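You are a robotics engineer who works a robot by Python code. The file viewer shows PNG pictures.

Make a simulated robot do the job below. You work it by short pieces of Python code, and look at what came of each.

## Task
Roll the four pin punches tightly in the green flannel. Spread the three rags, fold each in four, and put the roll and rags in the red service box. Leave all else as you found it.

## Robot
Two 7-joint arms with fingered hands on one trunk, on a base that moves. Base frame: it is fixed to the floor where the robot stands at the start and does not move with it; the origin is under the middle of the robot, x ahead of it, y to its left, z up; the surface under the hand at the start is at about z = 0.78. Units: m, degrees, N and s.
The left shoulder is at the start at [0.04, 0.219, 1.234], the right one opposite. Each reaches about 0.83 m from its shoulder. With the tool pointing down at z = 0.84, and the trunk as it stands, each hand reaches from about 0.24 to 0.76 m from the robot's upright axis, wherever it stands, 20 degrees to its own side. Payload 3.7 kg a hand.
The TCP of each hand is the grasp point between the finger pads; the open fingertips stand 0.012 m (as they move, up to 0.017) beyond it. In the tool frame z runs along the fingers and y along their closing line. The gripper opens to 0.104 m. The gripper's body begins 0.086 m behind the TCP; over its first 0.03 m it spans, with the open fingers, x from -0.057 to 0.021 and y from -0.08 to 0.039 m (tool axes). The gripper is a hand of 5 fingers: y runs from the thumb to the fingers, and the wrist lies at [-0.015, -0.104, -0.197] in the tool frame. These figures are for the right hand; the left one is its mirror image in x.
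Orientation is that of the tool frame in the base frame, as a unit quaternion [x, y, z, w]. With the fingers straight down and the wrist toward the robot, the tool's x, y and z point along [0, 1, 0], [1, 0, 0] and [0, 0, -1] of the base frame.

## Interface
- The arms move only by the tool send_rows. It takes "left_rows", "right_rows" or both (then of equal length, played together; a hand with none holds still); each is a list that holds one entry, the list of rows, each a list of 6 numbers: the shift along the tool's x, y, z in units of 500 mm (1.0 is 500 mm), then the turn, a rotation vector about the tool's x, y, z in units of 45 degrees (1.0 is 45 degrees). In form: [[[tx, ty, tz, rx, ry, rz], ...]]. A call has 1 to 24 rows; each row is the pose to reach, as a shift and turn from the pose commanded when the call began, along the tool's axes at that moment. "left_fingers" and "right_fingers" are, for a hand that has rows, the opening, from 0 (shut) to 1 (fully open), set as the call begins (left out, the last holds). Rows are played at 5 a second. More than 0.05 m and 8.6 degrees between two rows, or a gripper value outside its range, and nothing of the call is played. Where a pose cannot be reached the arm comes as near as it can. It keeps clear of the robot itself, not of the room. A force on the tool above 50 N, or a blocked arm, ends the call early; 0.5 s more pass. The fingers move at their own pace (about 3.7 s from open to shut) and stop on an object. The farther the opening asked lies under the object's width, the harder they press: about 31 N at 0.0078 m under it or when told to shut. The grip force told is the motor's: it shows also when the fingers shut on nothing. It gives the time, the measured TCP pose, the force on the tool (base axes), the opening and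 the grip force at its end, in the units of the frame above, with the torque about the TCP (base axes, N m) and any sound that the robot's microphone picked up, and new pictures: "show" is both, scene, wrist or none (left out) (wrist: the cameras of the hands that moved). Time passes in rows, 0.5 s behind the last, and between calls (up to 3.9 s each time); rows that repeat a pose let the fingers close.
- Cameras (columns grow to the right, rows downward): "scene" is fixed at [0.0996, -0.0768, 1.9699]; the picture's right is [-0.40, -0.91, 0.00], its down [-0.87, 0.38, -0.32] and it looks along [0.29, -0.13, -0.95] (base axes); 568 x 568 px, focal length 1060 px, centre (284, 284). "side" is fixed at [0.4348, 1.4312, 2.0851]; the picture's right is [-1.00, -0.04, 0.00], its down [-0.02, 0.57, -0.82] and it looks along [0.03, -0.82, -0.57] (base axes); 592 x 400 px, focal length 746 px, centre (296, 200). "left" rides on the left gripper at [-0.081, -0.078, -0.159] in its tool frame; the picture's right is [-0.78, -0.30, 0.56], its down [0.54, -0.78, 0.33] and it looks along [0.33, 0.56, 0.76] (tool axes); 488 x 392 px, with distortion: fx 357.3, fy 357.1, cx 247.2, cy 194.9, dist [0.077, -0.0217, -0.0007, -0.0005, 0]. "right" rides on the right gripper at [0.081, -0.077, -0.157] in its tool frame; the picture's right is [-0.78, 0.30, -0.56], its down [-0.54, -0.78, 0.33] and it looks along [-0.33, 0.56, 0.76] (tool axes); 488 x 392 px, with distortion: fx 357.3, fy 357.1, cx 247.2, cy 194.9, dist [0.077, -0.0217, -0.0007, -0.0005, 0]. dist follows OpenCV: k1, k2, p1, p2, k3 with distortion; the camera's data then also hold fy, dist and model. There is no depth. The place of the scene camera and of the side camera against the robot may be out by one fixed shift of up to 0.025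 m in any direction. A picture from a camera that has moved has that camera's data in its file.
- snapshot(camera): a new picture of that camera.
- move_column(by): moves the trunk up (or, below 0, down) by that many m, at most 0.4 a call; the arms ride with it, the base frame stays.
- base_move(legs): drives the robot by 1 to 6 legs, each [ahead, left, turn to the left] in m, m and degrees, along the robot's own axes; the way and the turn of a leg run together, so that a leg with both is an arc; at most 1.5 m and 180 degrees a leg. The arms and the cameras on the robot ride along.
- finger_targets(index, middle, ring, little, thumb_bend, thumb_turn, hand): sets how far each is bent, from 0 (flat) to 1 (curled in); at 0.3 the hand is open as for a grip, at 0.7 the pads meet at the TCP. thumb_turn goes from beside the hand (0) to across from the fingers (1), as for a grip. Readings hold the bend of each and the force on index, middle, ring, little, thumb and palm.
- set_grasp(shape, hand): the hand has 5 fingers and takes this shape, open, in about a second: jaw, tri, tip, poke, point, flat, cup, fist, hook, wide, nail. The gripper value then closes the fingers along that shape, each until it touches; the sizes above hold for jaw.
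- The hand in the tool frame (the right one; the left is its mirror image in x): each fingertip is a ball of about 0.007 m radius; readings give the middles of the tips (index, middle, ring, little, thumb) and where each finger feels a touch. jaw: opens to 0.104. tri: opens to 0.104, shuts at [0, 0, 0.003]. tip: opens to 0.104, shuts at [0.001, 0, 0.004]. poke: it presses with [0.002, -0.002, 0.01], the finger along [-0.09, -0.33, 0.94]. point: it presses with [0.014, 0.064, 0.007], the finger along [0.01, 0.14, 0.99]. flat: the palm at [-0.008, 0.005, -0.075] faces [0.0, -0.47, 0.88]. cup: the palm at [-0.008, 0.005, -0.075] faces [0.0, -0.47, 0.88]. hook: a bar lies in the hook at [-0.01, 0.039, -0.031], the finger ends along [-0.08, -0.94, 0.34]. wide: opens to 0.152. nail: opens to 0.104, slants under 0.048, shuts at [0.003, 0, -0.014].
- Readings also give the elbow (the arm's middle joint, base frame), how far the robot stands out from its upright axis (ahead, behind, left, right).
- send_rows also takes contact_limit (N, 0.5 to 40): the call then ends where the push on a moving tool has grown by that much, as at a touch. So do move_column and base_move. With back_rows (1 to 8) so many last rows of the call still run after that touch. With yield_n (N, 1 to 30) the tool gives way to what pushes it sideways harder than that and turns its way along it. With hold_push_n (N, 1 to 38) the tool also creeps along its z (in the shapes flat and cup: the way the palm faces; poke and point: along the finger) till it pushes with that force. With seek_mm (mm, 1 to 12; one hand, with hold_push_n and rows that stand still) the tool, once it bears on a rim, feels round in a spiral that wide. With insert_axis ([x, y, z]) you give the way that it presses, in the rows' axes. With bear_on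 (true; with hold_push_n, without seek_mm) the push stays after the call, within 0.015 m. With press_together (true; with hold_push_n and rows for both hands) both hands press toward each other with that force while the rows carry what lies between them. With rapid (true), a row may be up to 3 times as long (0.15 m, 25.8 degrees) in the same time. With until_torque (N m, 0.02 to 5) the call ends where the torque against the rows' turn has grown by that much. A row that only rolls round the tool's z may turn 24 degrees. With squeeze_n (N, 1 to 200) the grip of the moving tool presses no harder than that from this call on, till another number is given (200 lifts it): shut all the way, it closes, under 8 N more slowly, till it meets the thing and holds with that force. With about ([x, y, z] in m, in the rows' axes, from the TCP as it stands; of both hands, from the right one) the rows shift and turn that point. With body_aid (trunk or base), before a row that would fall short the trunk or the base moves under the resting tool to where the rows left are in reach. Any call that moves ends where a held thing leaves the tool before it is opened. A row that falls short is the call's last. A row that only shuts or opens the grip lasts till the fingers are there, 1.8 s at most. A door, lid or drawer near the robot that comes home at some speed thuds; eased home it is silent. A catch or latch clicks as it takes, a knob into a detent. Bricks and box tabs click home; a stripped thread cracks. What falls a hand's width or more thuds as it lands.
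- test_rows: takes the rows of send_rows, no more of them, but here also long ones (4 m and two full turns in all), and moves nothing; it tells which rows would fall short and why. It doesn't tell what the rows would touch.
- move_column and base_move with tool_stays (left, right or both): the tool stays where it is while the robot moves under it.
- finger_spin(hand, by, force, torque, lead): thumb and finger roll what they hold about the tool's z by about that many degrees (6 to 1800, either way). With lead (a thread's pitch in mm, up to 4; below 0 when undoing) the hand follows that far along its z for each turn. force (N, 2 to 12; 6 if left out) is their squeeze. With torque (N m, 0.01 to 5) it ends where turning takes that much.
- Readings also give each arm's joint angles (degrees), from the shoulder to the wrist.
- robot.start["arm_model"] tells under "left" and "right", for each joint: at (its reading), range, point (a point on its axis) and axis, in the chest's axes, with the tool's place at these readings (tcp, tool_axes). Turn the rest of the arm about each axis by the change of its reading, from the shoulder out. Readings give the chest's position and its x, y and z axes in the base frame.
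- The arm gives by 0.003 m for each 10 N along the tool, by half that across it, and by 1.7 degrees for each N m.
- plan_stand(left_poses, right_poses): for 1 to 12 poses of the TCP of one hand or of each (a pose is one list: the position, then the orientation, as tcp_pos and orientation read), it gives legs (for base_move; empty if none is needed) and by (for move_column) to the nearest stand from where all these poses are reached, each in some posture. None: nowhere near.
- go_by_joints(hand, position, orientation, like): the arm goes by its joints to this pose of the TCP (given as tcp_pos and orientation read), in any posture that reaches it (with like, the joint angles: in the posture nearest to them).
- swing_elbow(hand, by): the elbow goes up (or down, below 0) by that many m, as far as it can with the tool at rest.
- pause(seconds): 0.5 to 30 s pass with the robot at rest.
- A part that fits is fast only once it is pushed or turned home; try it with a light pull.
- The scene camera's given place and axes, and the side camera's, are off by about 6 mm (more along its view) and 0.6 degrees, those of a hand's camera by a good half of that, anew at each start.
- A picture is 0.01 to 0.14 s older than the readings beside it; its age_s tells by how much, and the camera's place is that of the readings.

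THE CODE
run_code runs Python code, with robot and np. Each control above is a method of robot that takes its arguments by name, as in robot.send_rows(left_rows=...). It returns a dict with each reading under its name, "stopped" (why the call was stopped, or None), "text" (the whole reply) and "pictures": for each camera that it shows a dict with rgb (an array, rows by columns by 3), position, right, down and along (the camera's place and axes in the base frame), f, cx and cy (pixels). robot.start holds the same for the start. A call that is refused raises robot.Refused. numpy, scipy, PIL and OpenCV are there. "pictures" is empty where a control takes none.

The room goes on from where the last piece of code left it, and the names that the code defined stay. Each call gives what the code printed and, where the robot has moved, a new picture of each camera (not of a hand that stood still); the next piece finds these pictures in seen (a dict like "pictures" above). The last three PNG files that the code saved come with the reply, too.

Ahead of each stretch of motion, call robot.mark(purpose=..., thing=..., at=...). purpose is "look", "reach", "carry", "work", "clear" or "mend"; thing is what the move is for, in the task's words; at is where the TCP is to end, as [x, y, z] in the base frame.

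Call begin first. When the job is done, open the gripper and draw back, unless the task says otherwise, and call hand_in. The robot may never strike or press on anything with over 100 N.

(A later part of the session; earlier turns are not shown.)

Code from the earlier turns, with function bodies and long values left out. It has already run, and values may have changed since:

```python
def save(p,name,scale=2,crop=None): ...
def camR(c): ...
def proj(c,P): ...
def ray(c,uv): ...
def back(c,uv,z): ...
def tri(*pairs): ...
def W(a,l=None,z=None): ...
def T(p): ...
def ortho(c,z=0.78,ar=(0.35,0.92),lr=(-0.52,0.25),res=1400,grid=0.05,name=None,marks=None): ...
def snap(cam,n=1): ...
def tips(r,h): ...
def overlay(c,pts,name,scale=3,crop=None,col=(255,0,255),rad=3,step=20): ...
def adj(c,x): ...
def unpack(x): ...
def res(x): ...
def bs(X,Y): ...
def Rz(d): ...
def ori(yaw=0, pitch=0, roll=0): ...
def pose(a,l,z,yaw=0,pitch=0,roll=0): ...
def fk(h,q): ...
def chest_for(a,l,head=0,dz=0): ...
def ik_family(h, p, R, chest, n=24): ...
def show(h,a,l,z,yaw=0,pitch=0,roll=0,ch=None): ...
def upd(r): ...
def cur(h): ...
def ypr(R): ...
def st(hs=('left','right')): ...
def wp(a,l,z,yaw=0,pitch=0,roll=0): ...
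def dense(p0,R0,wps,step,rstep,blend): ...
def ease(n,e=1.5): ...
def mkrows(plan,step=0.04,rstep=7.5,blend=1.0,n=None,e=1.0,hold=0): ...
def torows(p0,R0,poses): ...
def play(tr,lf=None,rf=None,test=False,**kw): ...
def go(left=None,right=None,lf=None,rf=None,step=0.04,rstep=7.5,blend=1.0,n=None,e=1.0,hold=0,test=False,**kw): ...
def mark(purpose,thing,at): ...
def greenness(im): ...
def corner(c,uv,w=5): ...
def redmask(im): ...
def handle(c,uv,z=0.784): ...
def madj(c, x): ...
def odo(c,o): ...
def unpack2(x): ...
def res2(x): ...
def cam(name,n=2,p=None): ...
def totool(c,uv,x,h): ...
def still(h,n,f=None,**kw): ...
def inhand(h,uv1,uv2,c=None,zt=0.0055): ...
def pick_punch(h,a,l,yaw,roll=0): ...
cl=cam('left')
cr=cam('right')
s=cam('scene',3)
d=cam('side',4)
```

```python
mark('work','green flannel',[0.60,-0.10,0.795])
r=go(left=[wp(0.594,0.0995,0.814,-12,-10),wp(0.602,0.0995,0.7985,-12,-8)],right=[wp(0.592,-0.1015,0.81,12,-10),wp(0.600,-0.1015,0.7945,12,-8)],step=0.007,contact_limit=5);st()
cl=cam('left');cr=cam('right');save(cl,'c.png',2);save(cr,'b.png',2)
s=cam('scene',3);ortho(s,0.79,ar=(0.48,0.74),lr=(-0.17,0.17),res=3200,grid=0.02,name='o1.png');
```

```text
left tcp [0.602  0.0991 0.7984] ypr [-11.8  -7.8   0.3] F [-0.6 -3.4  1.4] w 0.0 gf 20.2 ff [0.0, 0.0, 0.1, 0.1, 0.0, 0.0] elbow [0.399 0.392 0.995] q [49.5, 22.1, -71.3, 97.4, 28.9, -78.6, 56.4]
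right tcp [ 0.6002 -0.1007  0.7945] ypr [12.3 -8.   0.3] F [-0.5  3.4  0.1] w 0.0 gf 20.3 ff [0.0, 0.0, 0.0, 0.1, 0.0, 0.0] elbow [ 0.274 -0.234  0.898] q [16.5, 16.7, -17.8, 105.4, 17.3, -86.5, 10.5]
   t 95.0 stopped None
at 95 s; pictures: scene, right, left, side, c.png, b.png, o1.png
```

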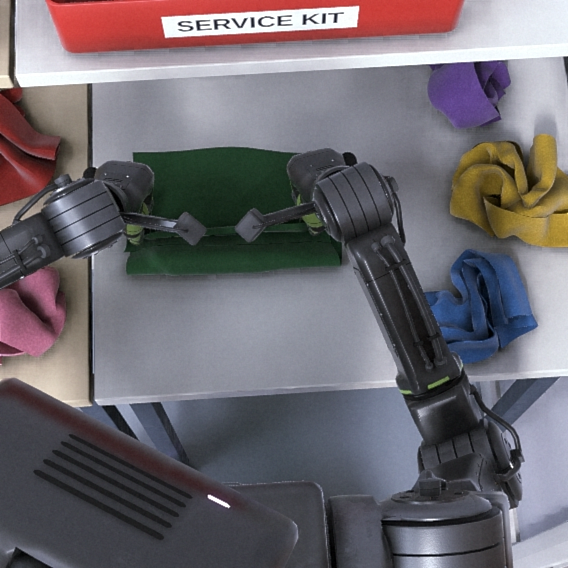

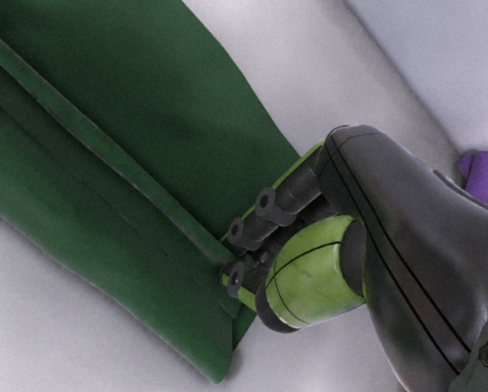

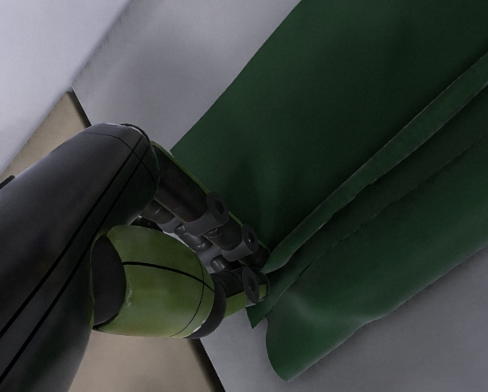

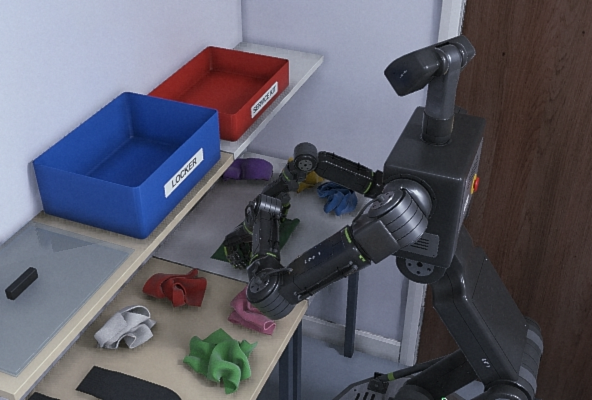

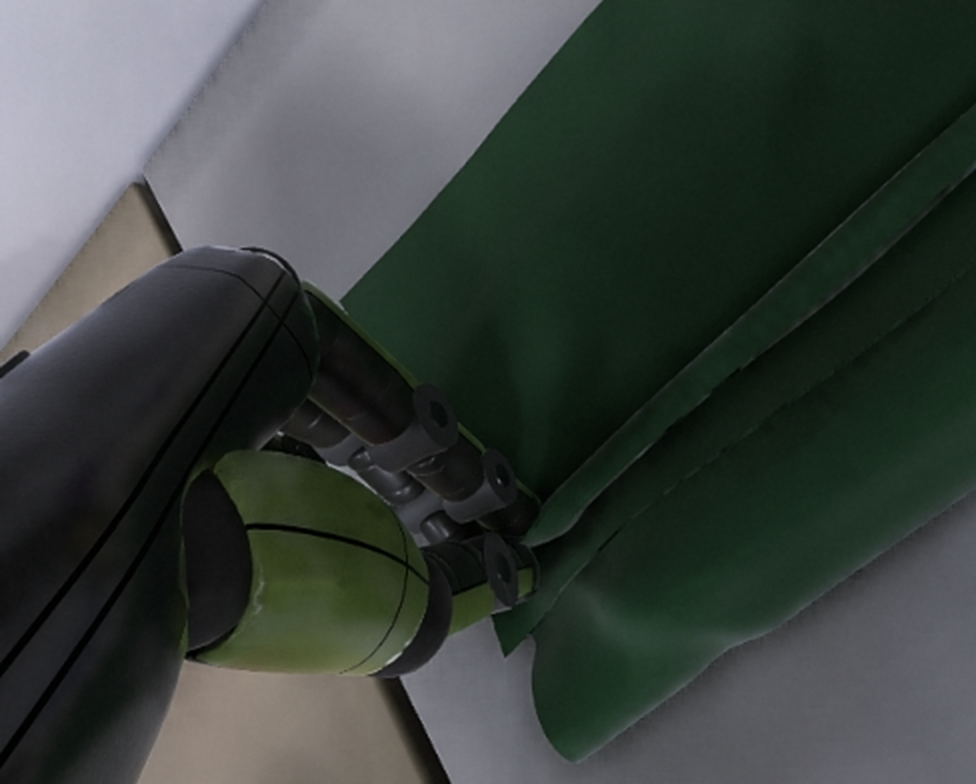

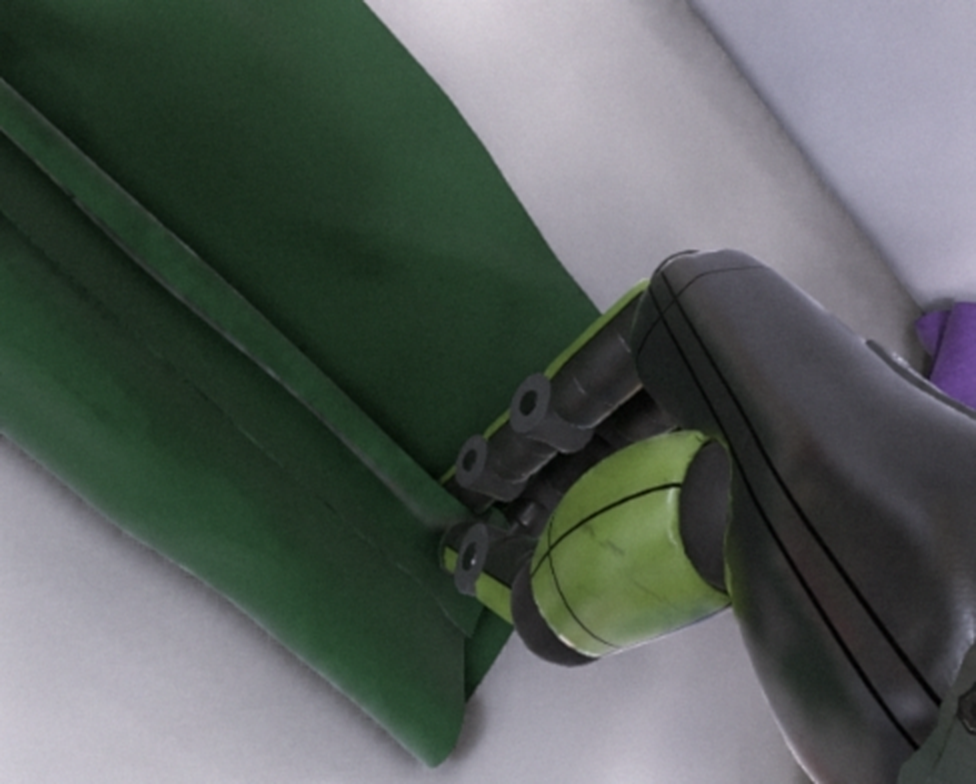

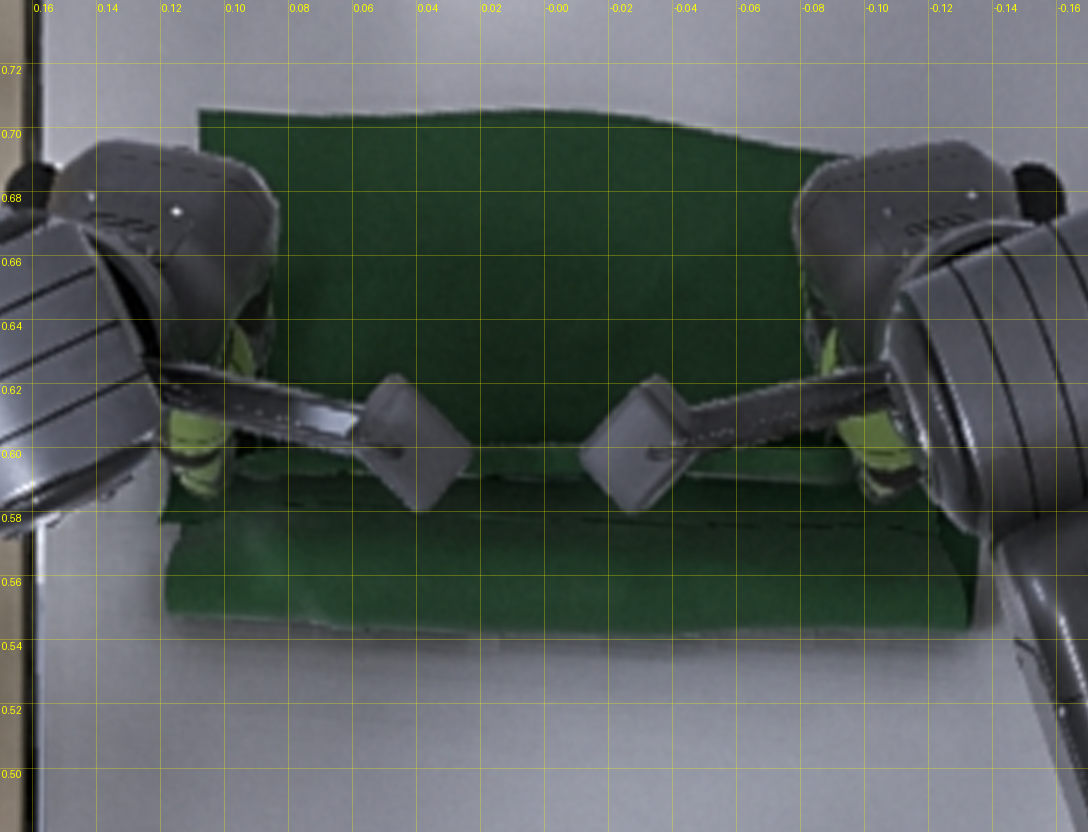

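```python
mark('work','green flannel',[0.58,-0.10,0.795])
r=go(left=wp(0.581,0.100,0.7985,-12,-14),right=wp(0.579,-0.102,0.7945,12,-14),step=0.004,e=0,contact_limit=6);st()
cl=cam('left');cr=cam('right');save(cl,'c.png',2);save(cr,'b.png',2)
s=cam('scene',3);ortho(s,0.79,ar=(0.48,0.74),lr=(-0.17,0.17),res=3200,grid=0.02,name='o1.png');
```

```text
left tcp [0.5817 0.0999 0.7988] ypr [-12.1 -13.9   0. ] F [ 0.1 -4.4  1.8] w 0.0 gf 19.5 ff [0.0, 0.0, 0.1, 0.1, 0.0, 0.0] elbow [0.403 0.39  0.999] q [50.5, 21.8, -71.4, 97.5, 35.1, -82.4, 55.6]
right tcp [ 0.5798 -0.1014  0.7959] ypr [ 11.5 -14.1  -0.2] F [0.4 4.5 0.2] w 0.0 gf 19.4 ff [0.0, 0.0, 0.0, 0.0, 0.1, 0.0] elbow [ 0.28  -0.232  0.9  ] q [17.6, 16.5, -18.5, 106.0, 17.9, -94.0, 11.7]
   t 96.7 stopped None
at 97 s; pictures: scene, right, left, side, c.png, b.png, o1.png
```

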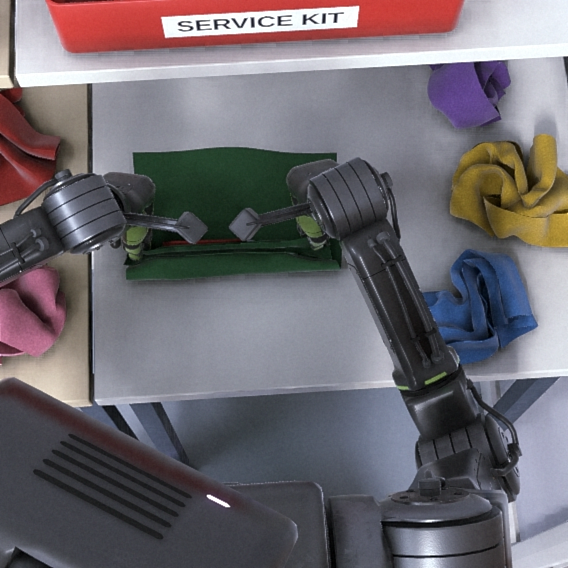

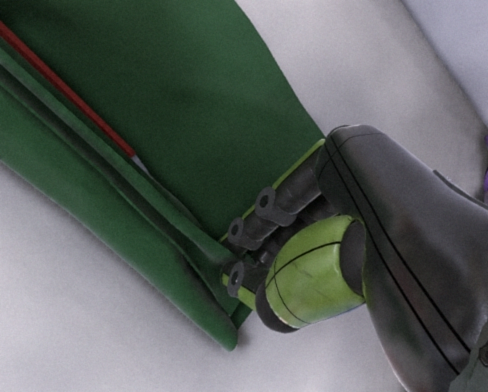

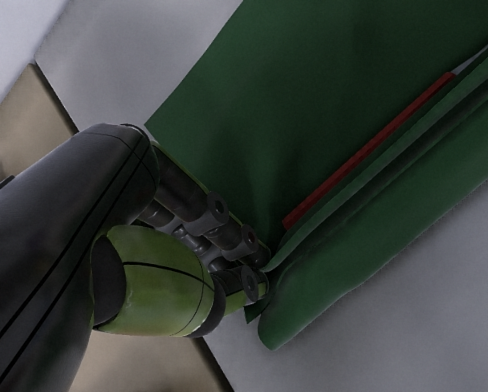

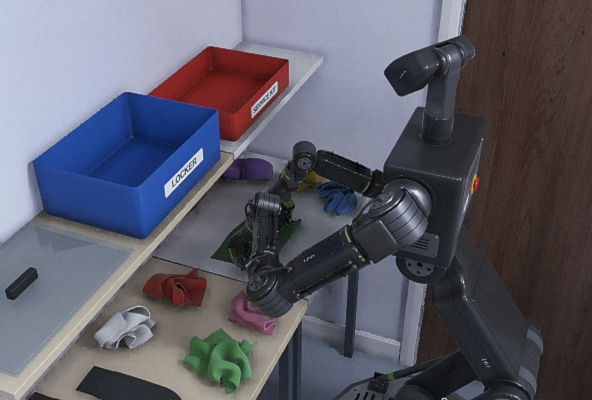

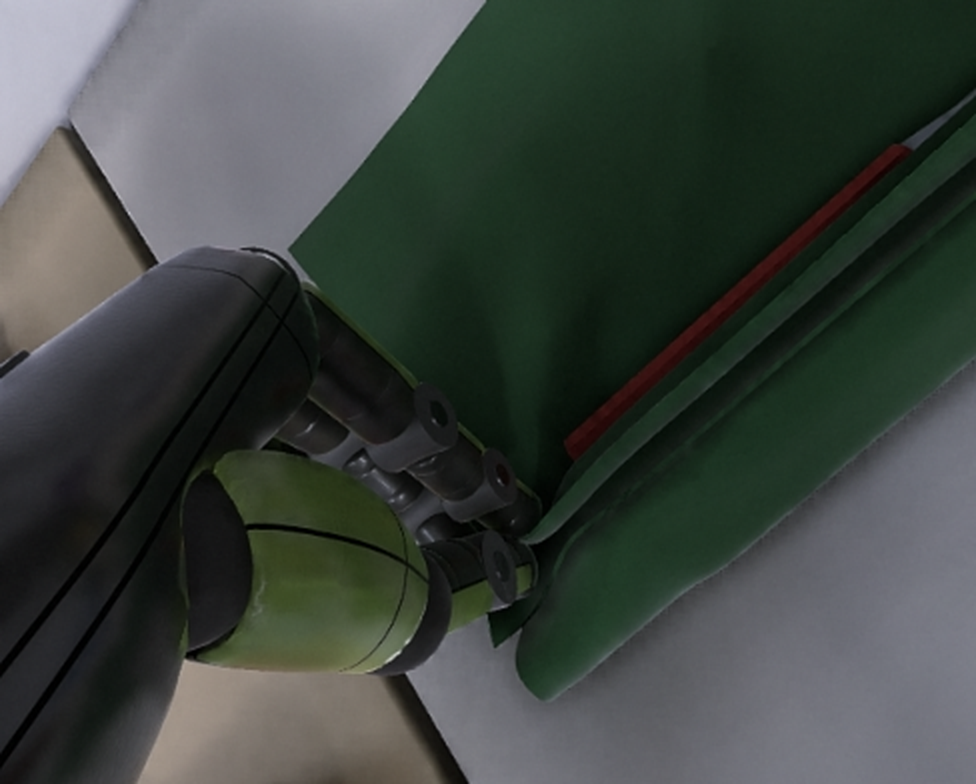

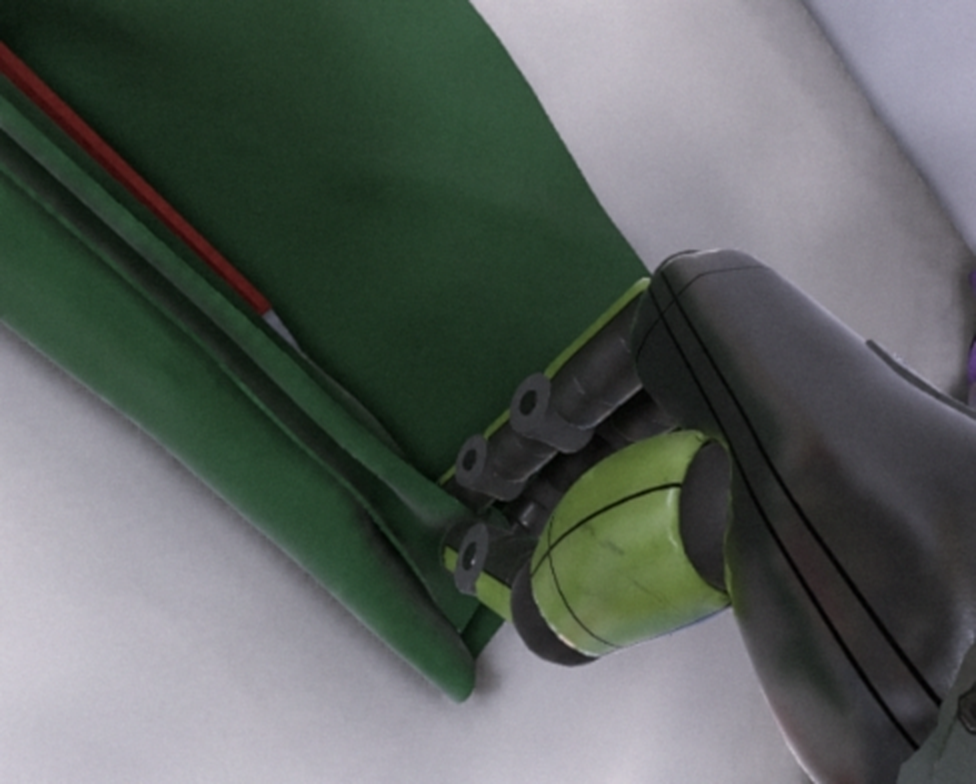

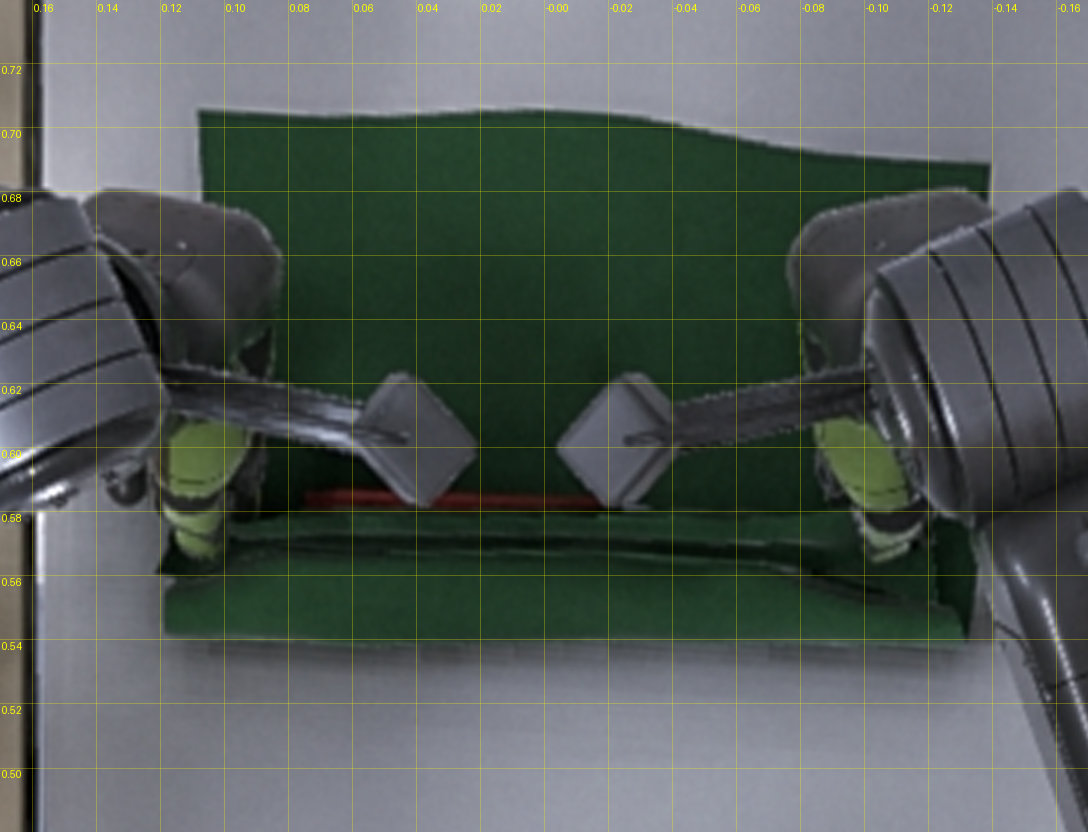

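```python
mark('mend','green flannel',[0.618,-0.10,0.792])
r=go(left=[wp(0.598,0.099,0.806,-12,-8),wp(0.620,0.099,0.803,-12,-2),wp(0.620,0.099,0.795,-12,0)],right=[wp(0.596,-0.101,0.802,12,-8),wp(0.618,-0.101,0.799,12,-2),wp(0.618,-0.101,0.791,12,0)],step=0.006,contact_limit=6);st()
cl=cam('left');cr=cam('right');save(cl,'c.png',2);save(cr,'b.png',2)
s=cam('scene',3);ortho(s,0.79,ar=(0.48,0.74),lr=(-0.17,0.17),res=3200,grid=0.02,name='o1.png');
```

```text
left tcp [0.6196 0.0989 0.7961] ypr [-12.    0.1  -0.1] F [-1.1 -3.   4.4] w 0.0 gf 19.8 ff [0.0, 0.0, 0.0, 0.0, 0.0, 0.1] elbow [0.39 0.4  0.99] q [47.8, 23.7, -72.3, 98.4, 20.9, -72.5, 59.1]
right tcp [ 0.617  -0.1009  0.7908] ypr [12.5 -0.1 -0.1] F [-0.1  3.7  0.5] w 0.0 gf 20.5 ff [0.0, 0.1, 0.1, 0.0, 0.1, 0.1] elbow [ 0.259 -0.238  0.894] q [13.3, 17.3, -17.1, 105.9, 15.5, -76.1, 9.7]
   t 99.2 stopped None
at 99 s; pictures: scene, right, left, side, c.png, b.png, o1.png
```

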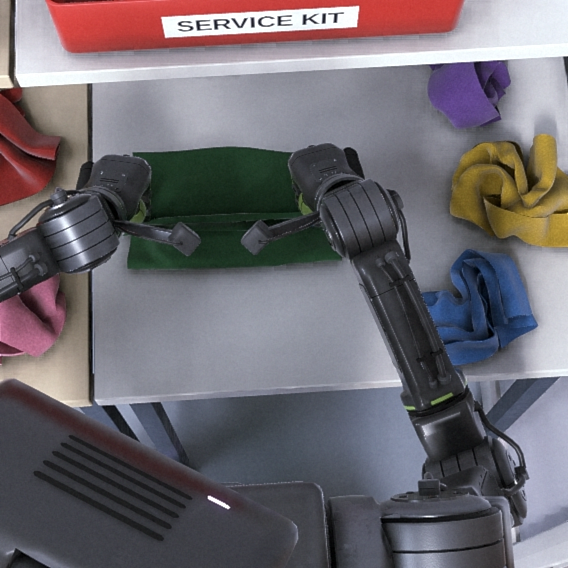

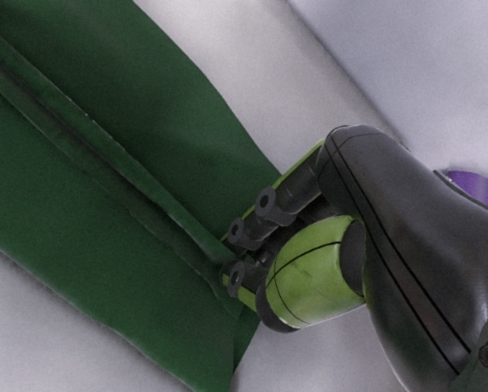

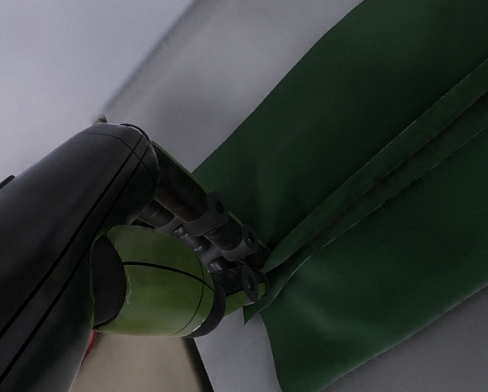

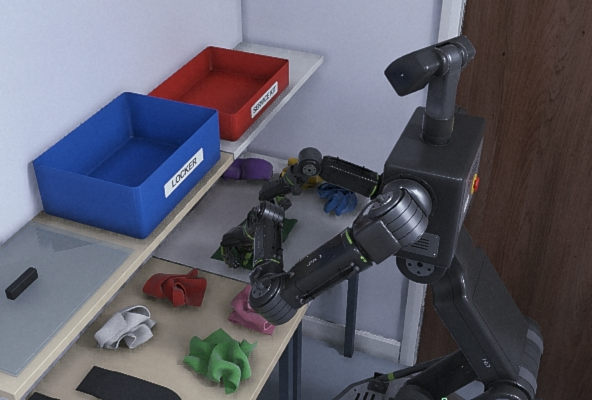

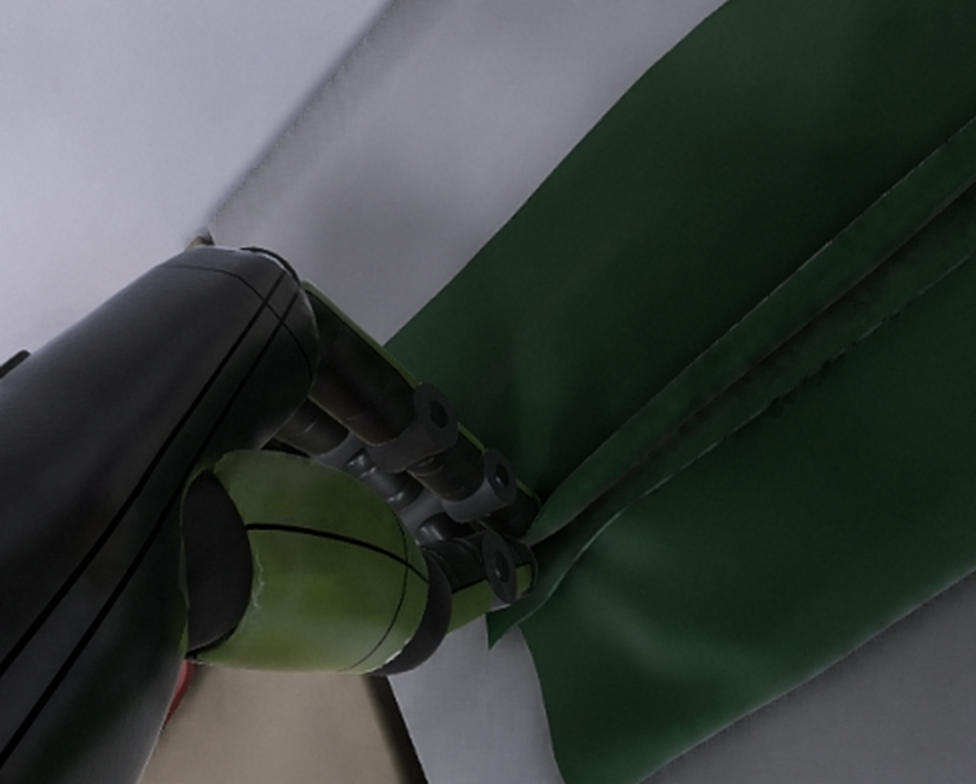

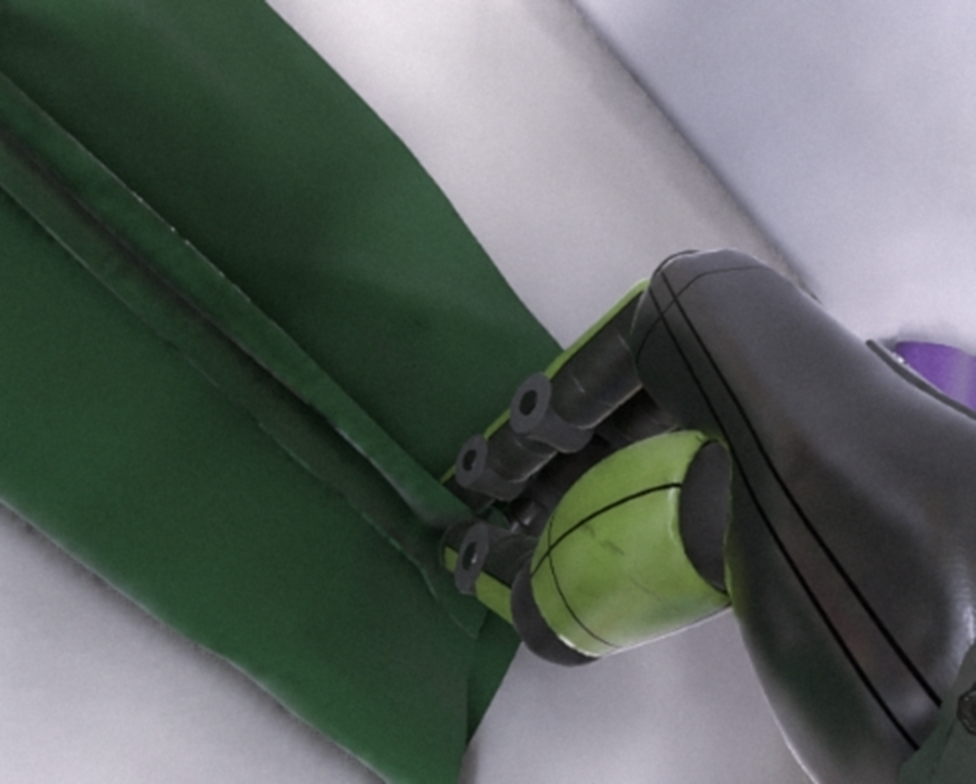

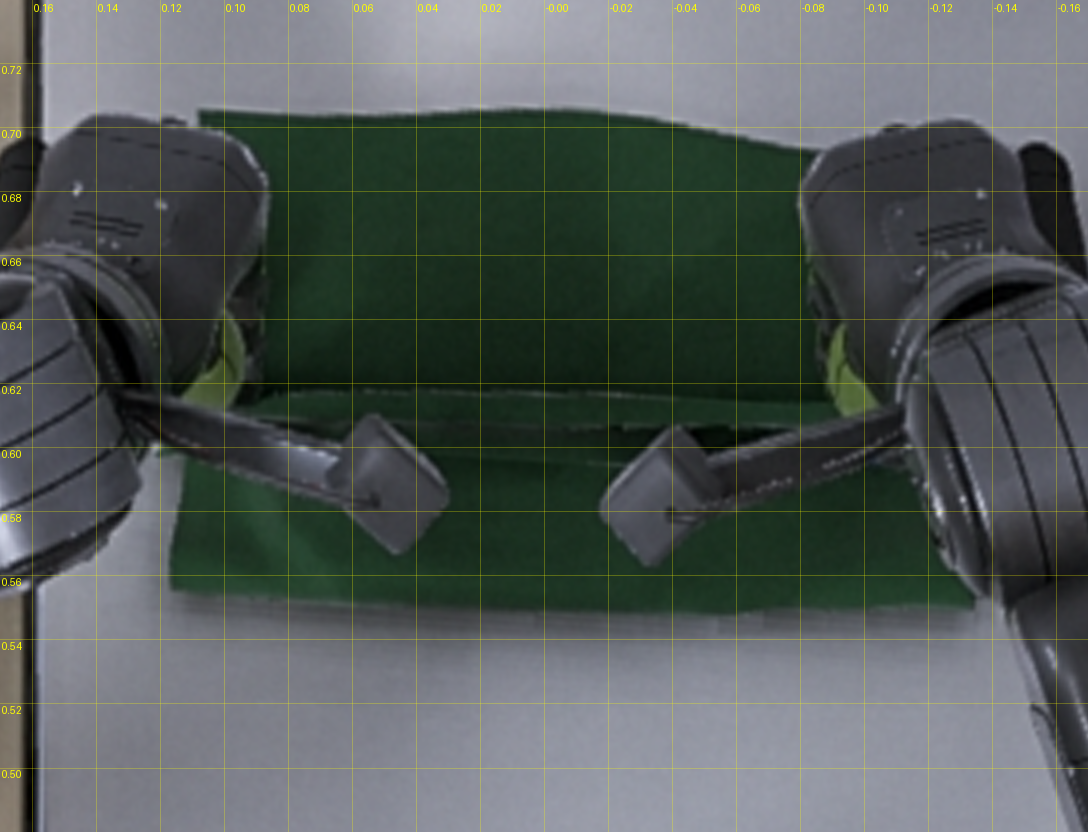

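```python
mark('work','green flannel',[0.598,-0.10,0.791])
r=go(left=wp(0.600,0.100,0.7968,-12,0),right=wp(0.598,-0.102,0.7912,12,0),step=0.004,e=0,contact_limit=7);st()
cl=cam('left');cr=cam('right');save(cl,'c.png',2);save(cr,'b.png',2)
s=cam('scene',3);ortho(s,0.79,ar=(0.48,0.74),lr=(-0.17,0.17),res=3200,grid=0.02,name='o1.png');
```

```text
left tcp [0.6009 0.0995 0.797 ] ypr [-12.    0.2  -0.3] F [ 1.3 -5.   2.5] w 0.0 gf 20.2 ff [0.0, 0.0, 0.0, 0.0, 0.0, 0.0] elbow [0.383 0.406 0.985] q [46.1, 24.9, -72.6, 102.6, 19.2, -74.5, 60.8]
right tcp [ 0.5989 -0.1018  0.7907] ypr [11.9  0.1  0.1] F [1.  5.5 0.5] w 0.0 gf 20.4 ff [0.0, 0.0, 0.1, 0.0, 0.0, 0.0] elbow [ 0.242 -0.241  0.89 ] q [10.1, 18.0, -16.6, 109.9, 14.8, -76.8, 10.9]
   t 100.6 stopped None
at 101 s; pictures: scene, right, left, side, c.png, b.png, o1.png
```

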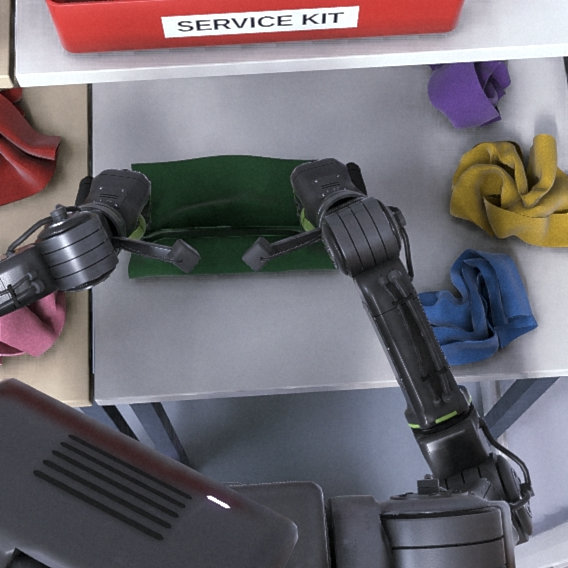

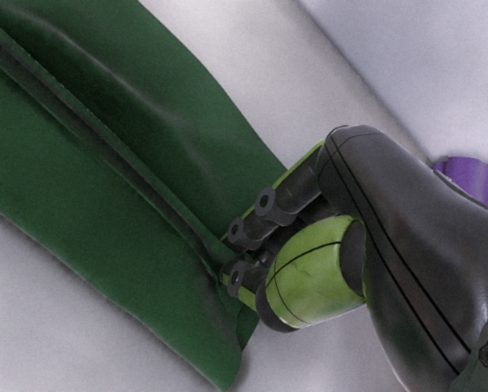

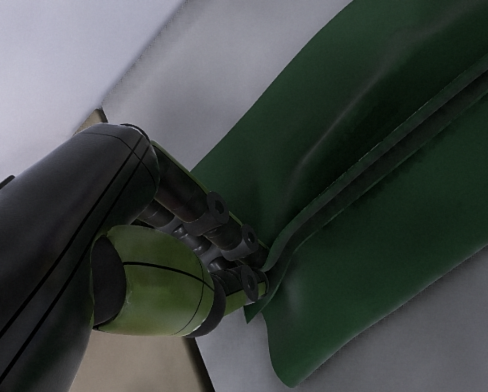

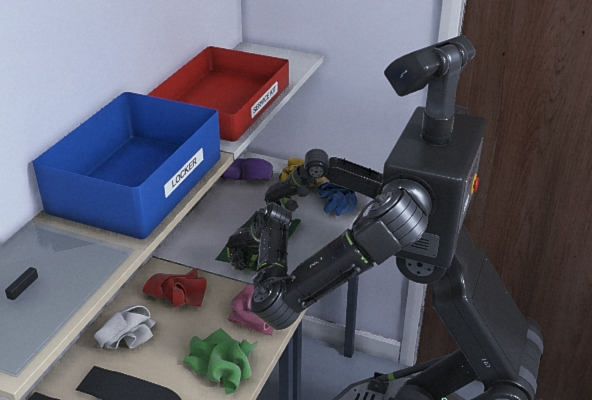

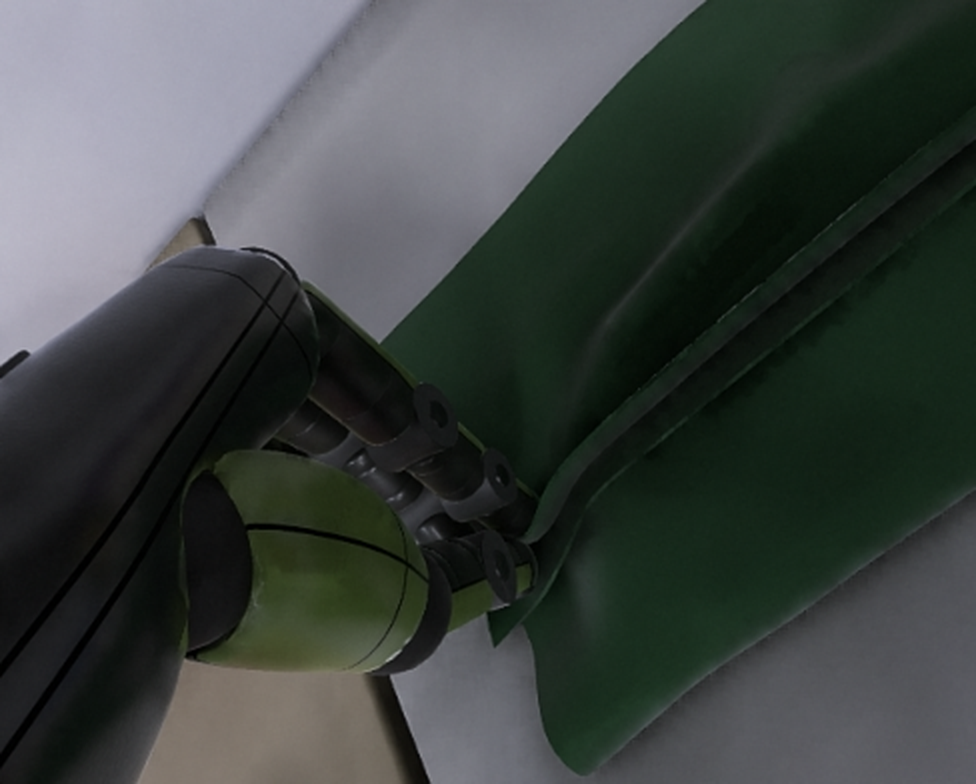

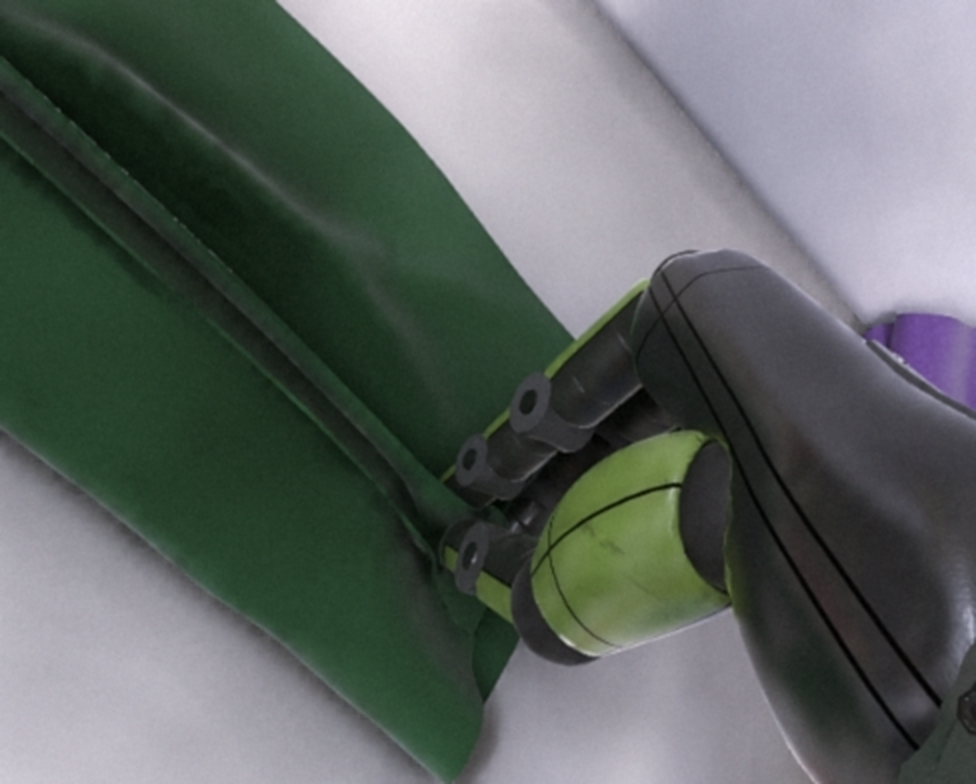

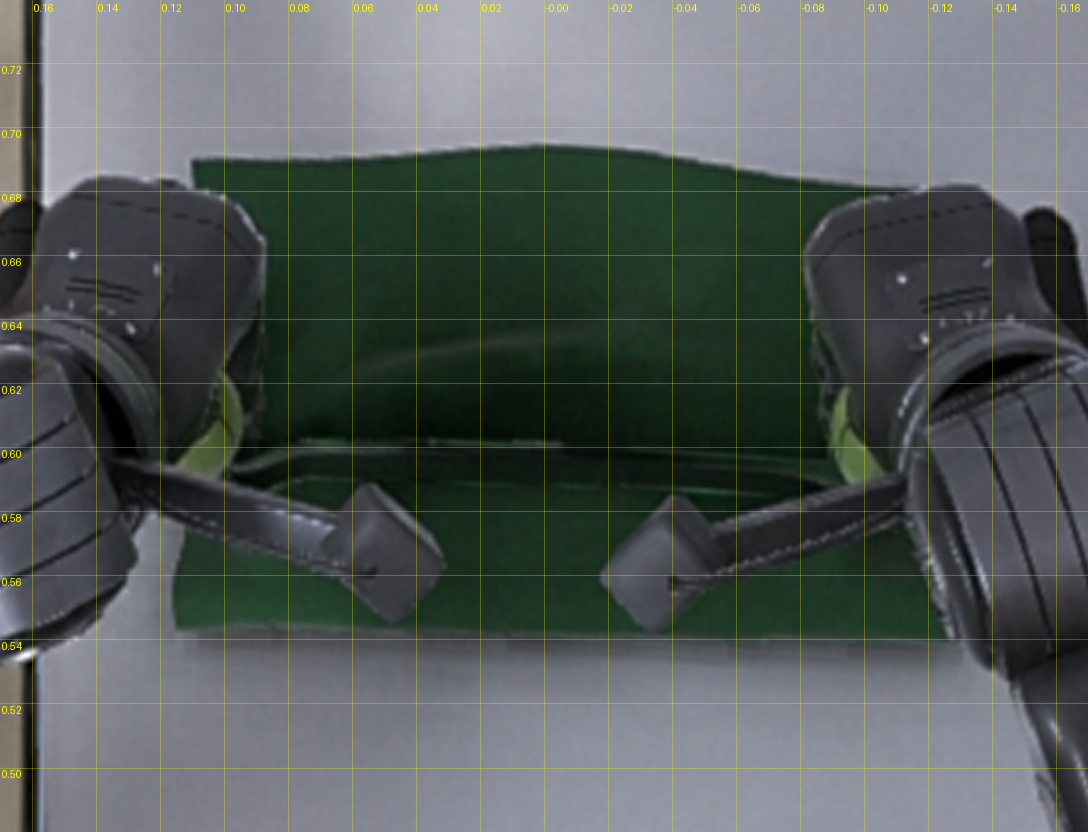

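```python
mark('clear','green flannel',[0.60,-0.10,0.83])
r=go(left=wp(0.602,0.098,0.7995,-12,0),right=wp(0.600,-0.100,0.7935,12,0),lf=0.15,rf=0.15,n=3,e=0);st()
r=go(left=wp(0.604,0.098,0.835,-12,0),right=wp(0.602,-0.102,0.83,12,0),step=0.012,e=0)
mark('reach','green flannel',[0.572,0.015,0.80])
r=go(left=[wp(0.59,0.08,0.845,-8,0),wp(0.572,0.017,0.84,0,0)],right=[wp(0.575,-0.19,0.86,35,0),wp(0.57,-0.22,0.865,55,0)],lf=0.78,rf=0.6);st()
cl=cam('left');cr=cam('right');save(cl,'c.png',2);save(cr,'b.png',2)
s=cam('scene',3);ortho(s,0.79,ar=(0.48,0.74),lr=(-0.17,0.17),res=3200,grid=0.02,name='o1.png');
```

```text
left tcp [0.6017 0.0997 0.7975] ypr [-12.1  -0.6   0.2] F [ 0.1 -0.1  0.1] w 0.0161 gf 0.1 ff [0.0, 0.1, 0.1, 0.1, 0.0, 0.0] elbow [0.384 0.405 0.986] q [46.6, 24.6, -72.5, 102.2, 19.9, -75.3, 60.3]
right tcp [ 0.5996 -0.1015  0.7928] ypr [12.  -0.2 -0. ] F [-0.   0.1 -0.3] w 0.0166 gf 0.1 ff [0.1, 0.0, 0.0, 0.0, 0.0, 0.0] elbow [ 0.244 -0.241  0.891] q [10.5, 17.8, -16.8, 110.0, 14.6, -77.4, 10.9]
   t 101.8 stopped None
left tcp [0.5727 0.0169 0.8396] ypr [-0.3 -0.   0.2] F [-0.1 -0.1 -0.2] w 0.0827 gf 0.1 ff [0.0, 0.0, 0.0, 0.0, 0.0, 0.0] elbow [0.409 0.316 0.982] q [48.9, 8.1, -74.3, 100.6, 13.8, -95.5, 74.9]
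right tcp [ 0.5695 -0.2198  0.8649] ypr [55.   0.2 -0.3] F [ 0.1  0.3 -0.1] w 0.0608 gf 0.0 ff [0.0, 0.0, 0.0, 0.0, 0.1, 0.0] elbow [ 0.248 -0.357  0.959] q [14.3, 41.1, -2.0, 104.6, 68.8, -84.8, -38.7]
   t 105.6 stopped None
at 106 s; pictures: scene, right, left, side, c.png, b.png, o1.png
```

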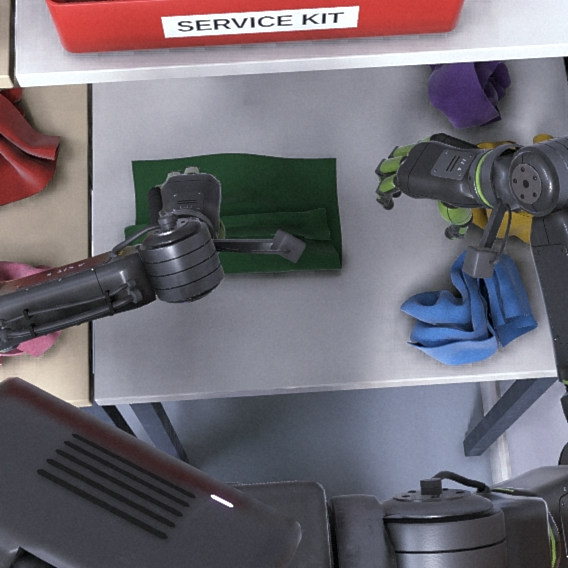

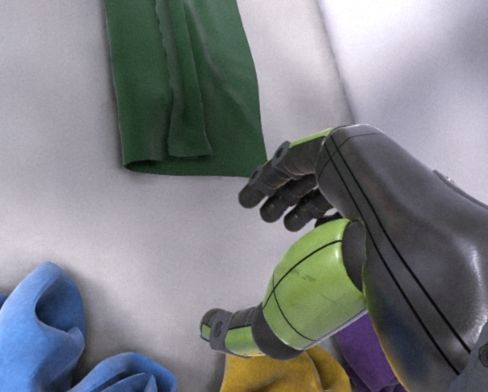

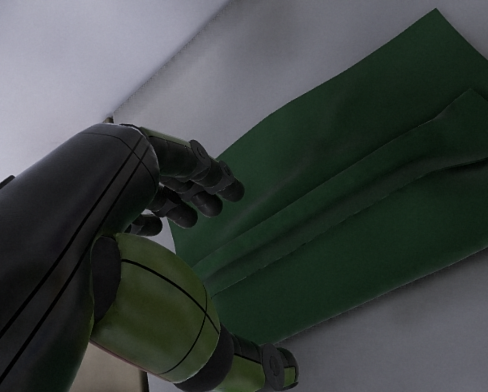

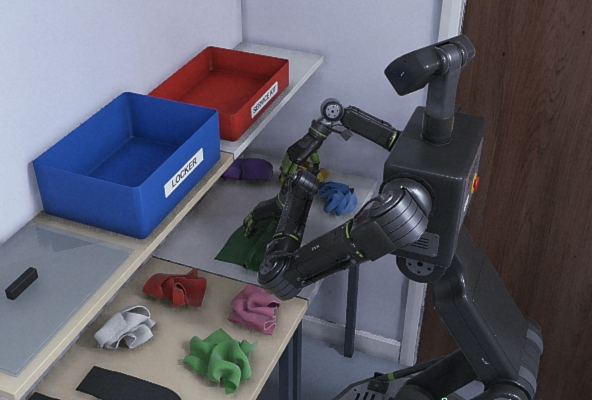

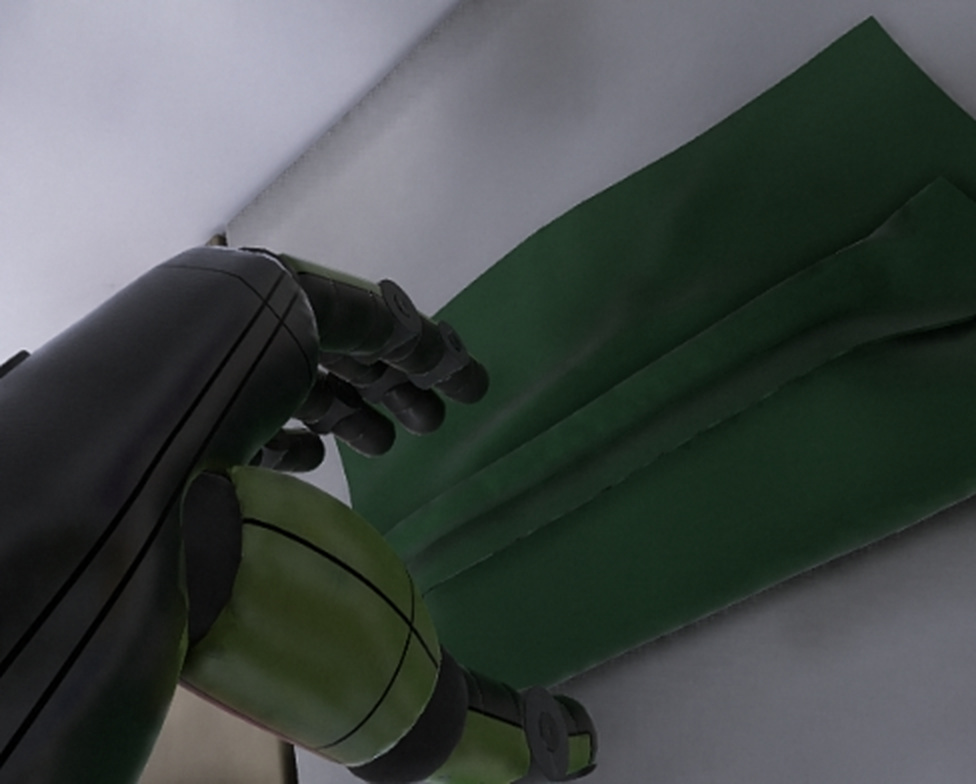

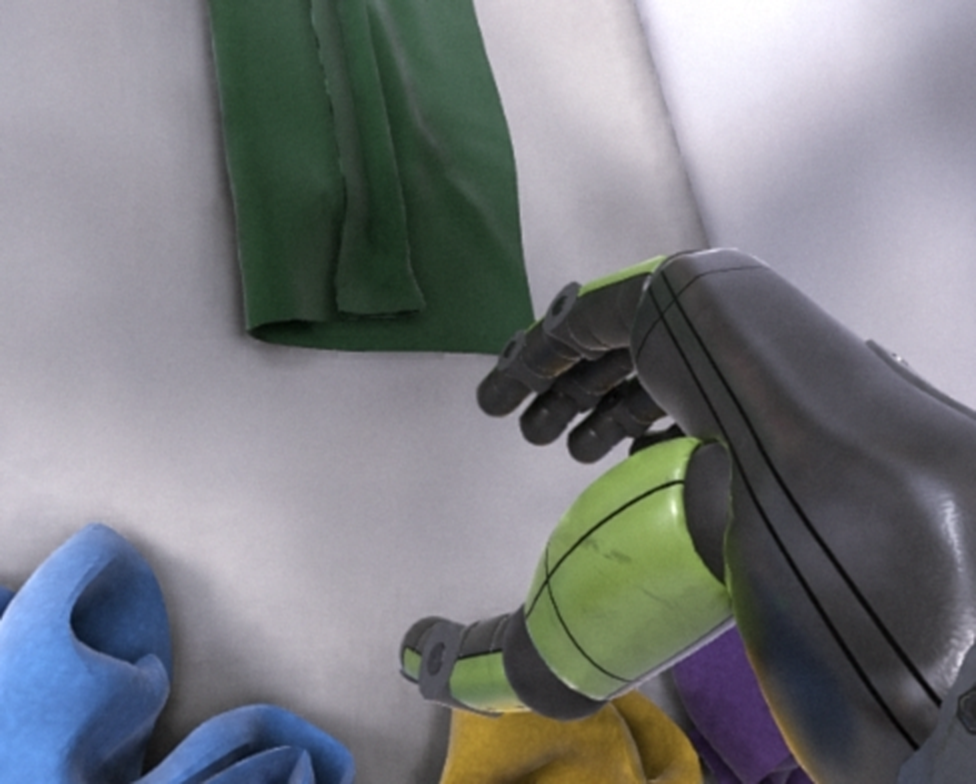

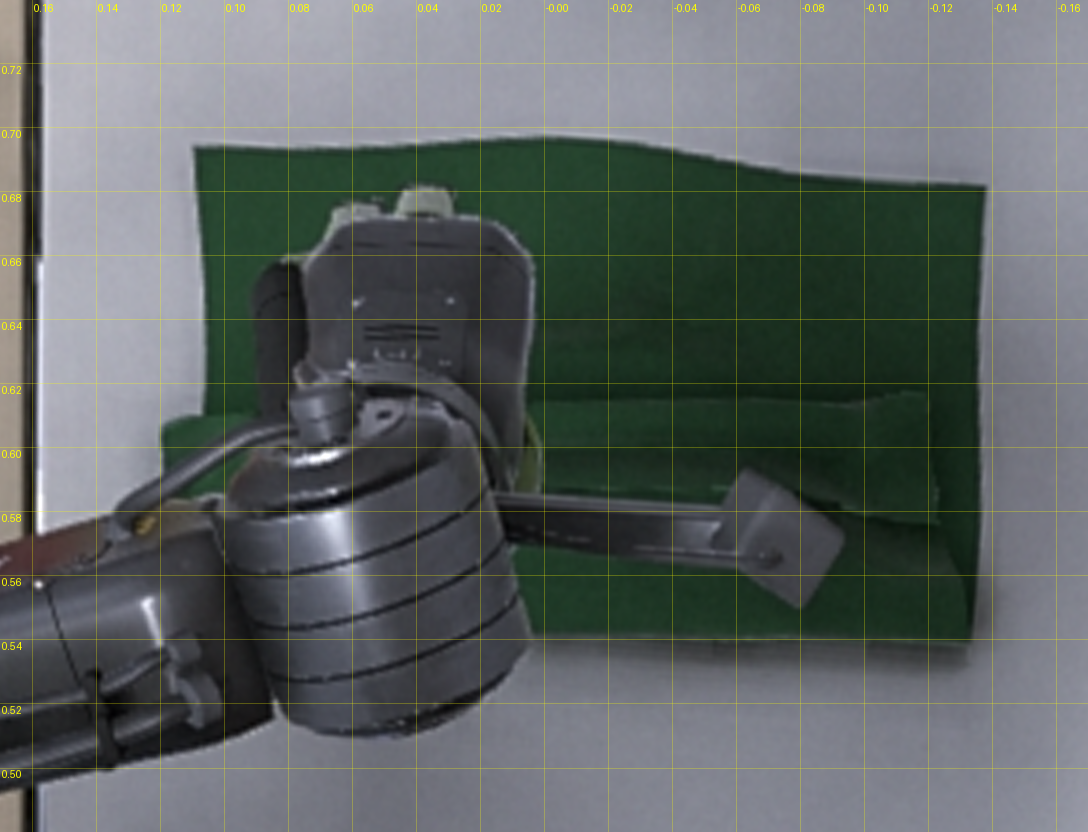

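```python
mark('work','green flannel',[0.569,0.017,0.796])
r=go(left=[wp(0.569,0.017,0.812,0,0)+(0.012,),wp(0.569,0.017,0.792,0,0)],lf=0.635,step=0.004,e=0,contact_limit=2.5);st('left')
r=still('left',9,0.2,squeeze_n=15,hold_push_n=3);st('left')
def look3(z=0.79,ar=(0.48,0.74),lr=(-0.17,0.17),res=3000):
    global cl,cr,s
    cl=cam('left');cr=cam('right');save(cl,'c.png',2);save(cr,'b.png',2)
    s=cam('scene',2);ortho(s,z,ar=ar,lr=lr,res=res,grid=0.02,name='o1.png')
look3()
```

```text
left tcp [0.5689 0.0165 0.7948] ypr [ 0.2  0.4 -0.3] F [ 0.1 -0.3  1.5] w 0.0663 gf 0.1 ff [0.1, 0.0, 0.0, 0.0, 0.0, 0.0] elbow [0.392 0.318 0.965] q [44.8, 8.5, -76.7, 96.7, 9.1, -89.8, 76.9]
   t 108.5 stopped stopped in row 8 (left hand): the force on the tool changed by as much as was asked; the commanded pose now lies on the row's line, as far along as the tool got
left tcp [0.5687 0.0167 0.7955] ypr [ 0.2  0.4 -0.3] F [-0.3  0.1  2.9] w 0.045 gf 15.2 ff [0.0, 0.1, 0.1, 0.0, 0.6, 0.1] elbow [0.392 0.318 0.965] q [44.9, 8.5, -76.7, 96.8, 9.2, -89.9, 76.8]
   t 111.3 stopped None
at 111 s; pictures: scene, left, side, c.png, b.png, o1.png
```

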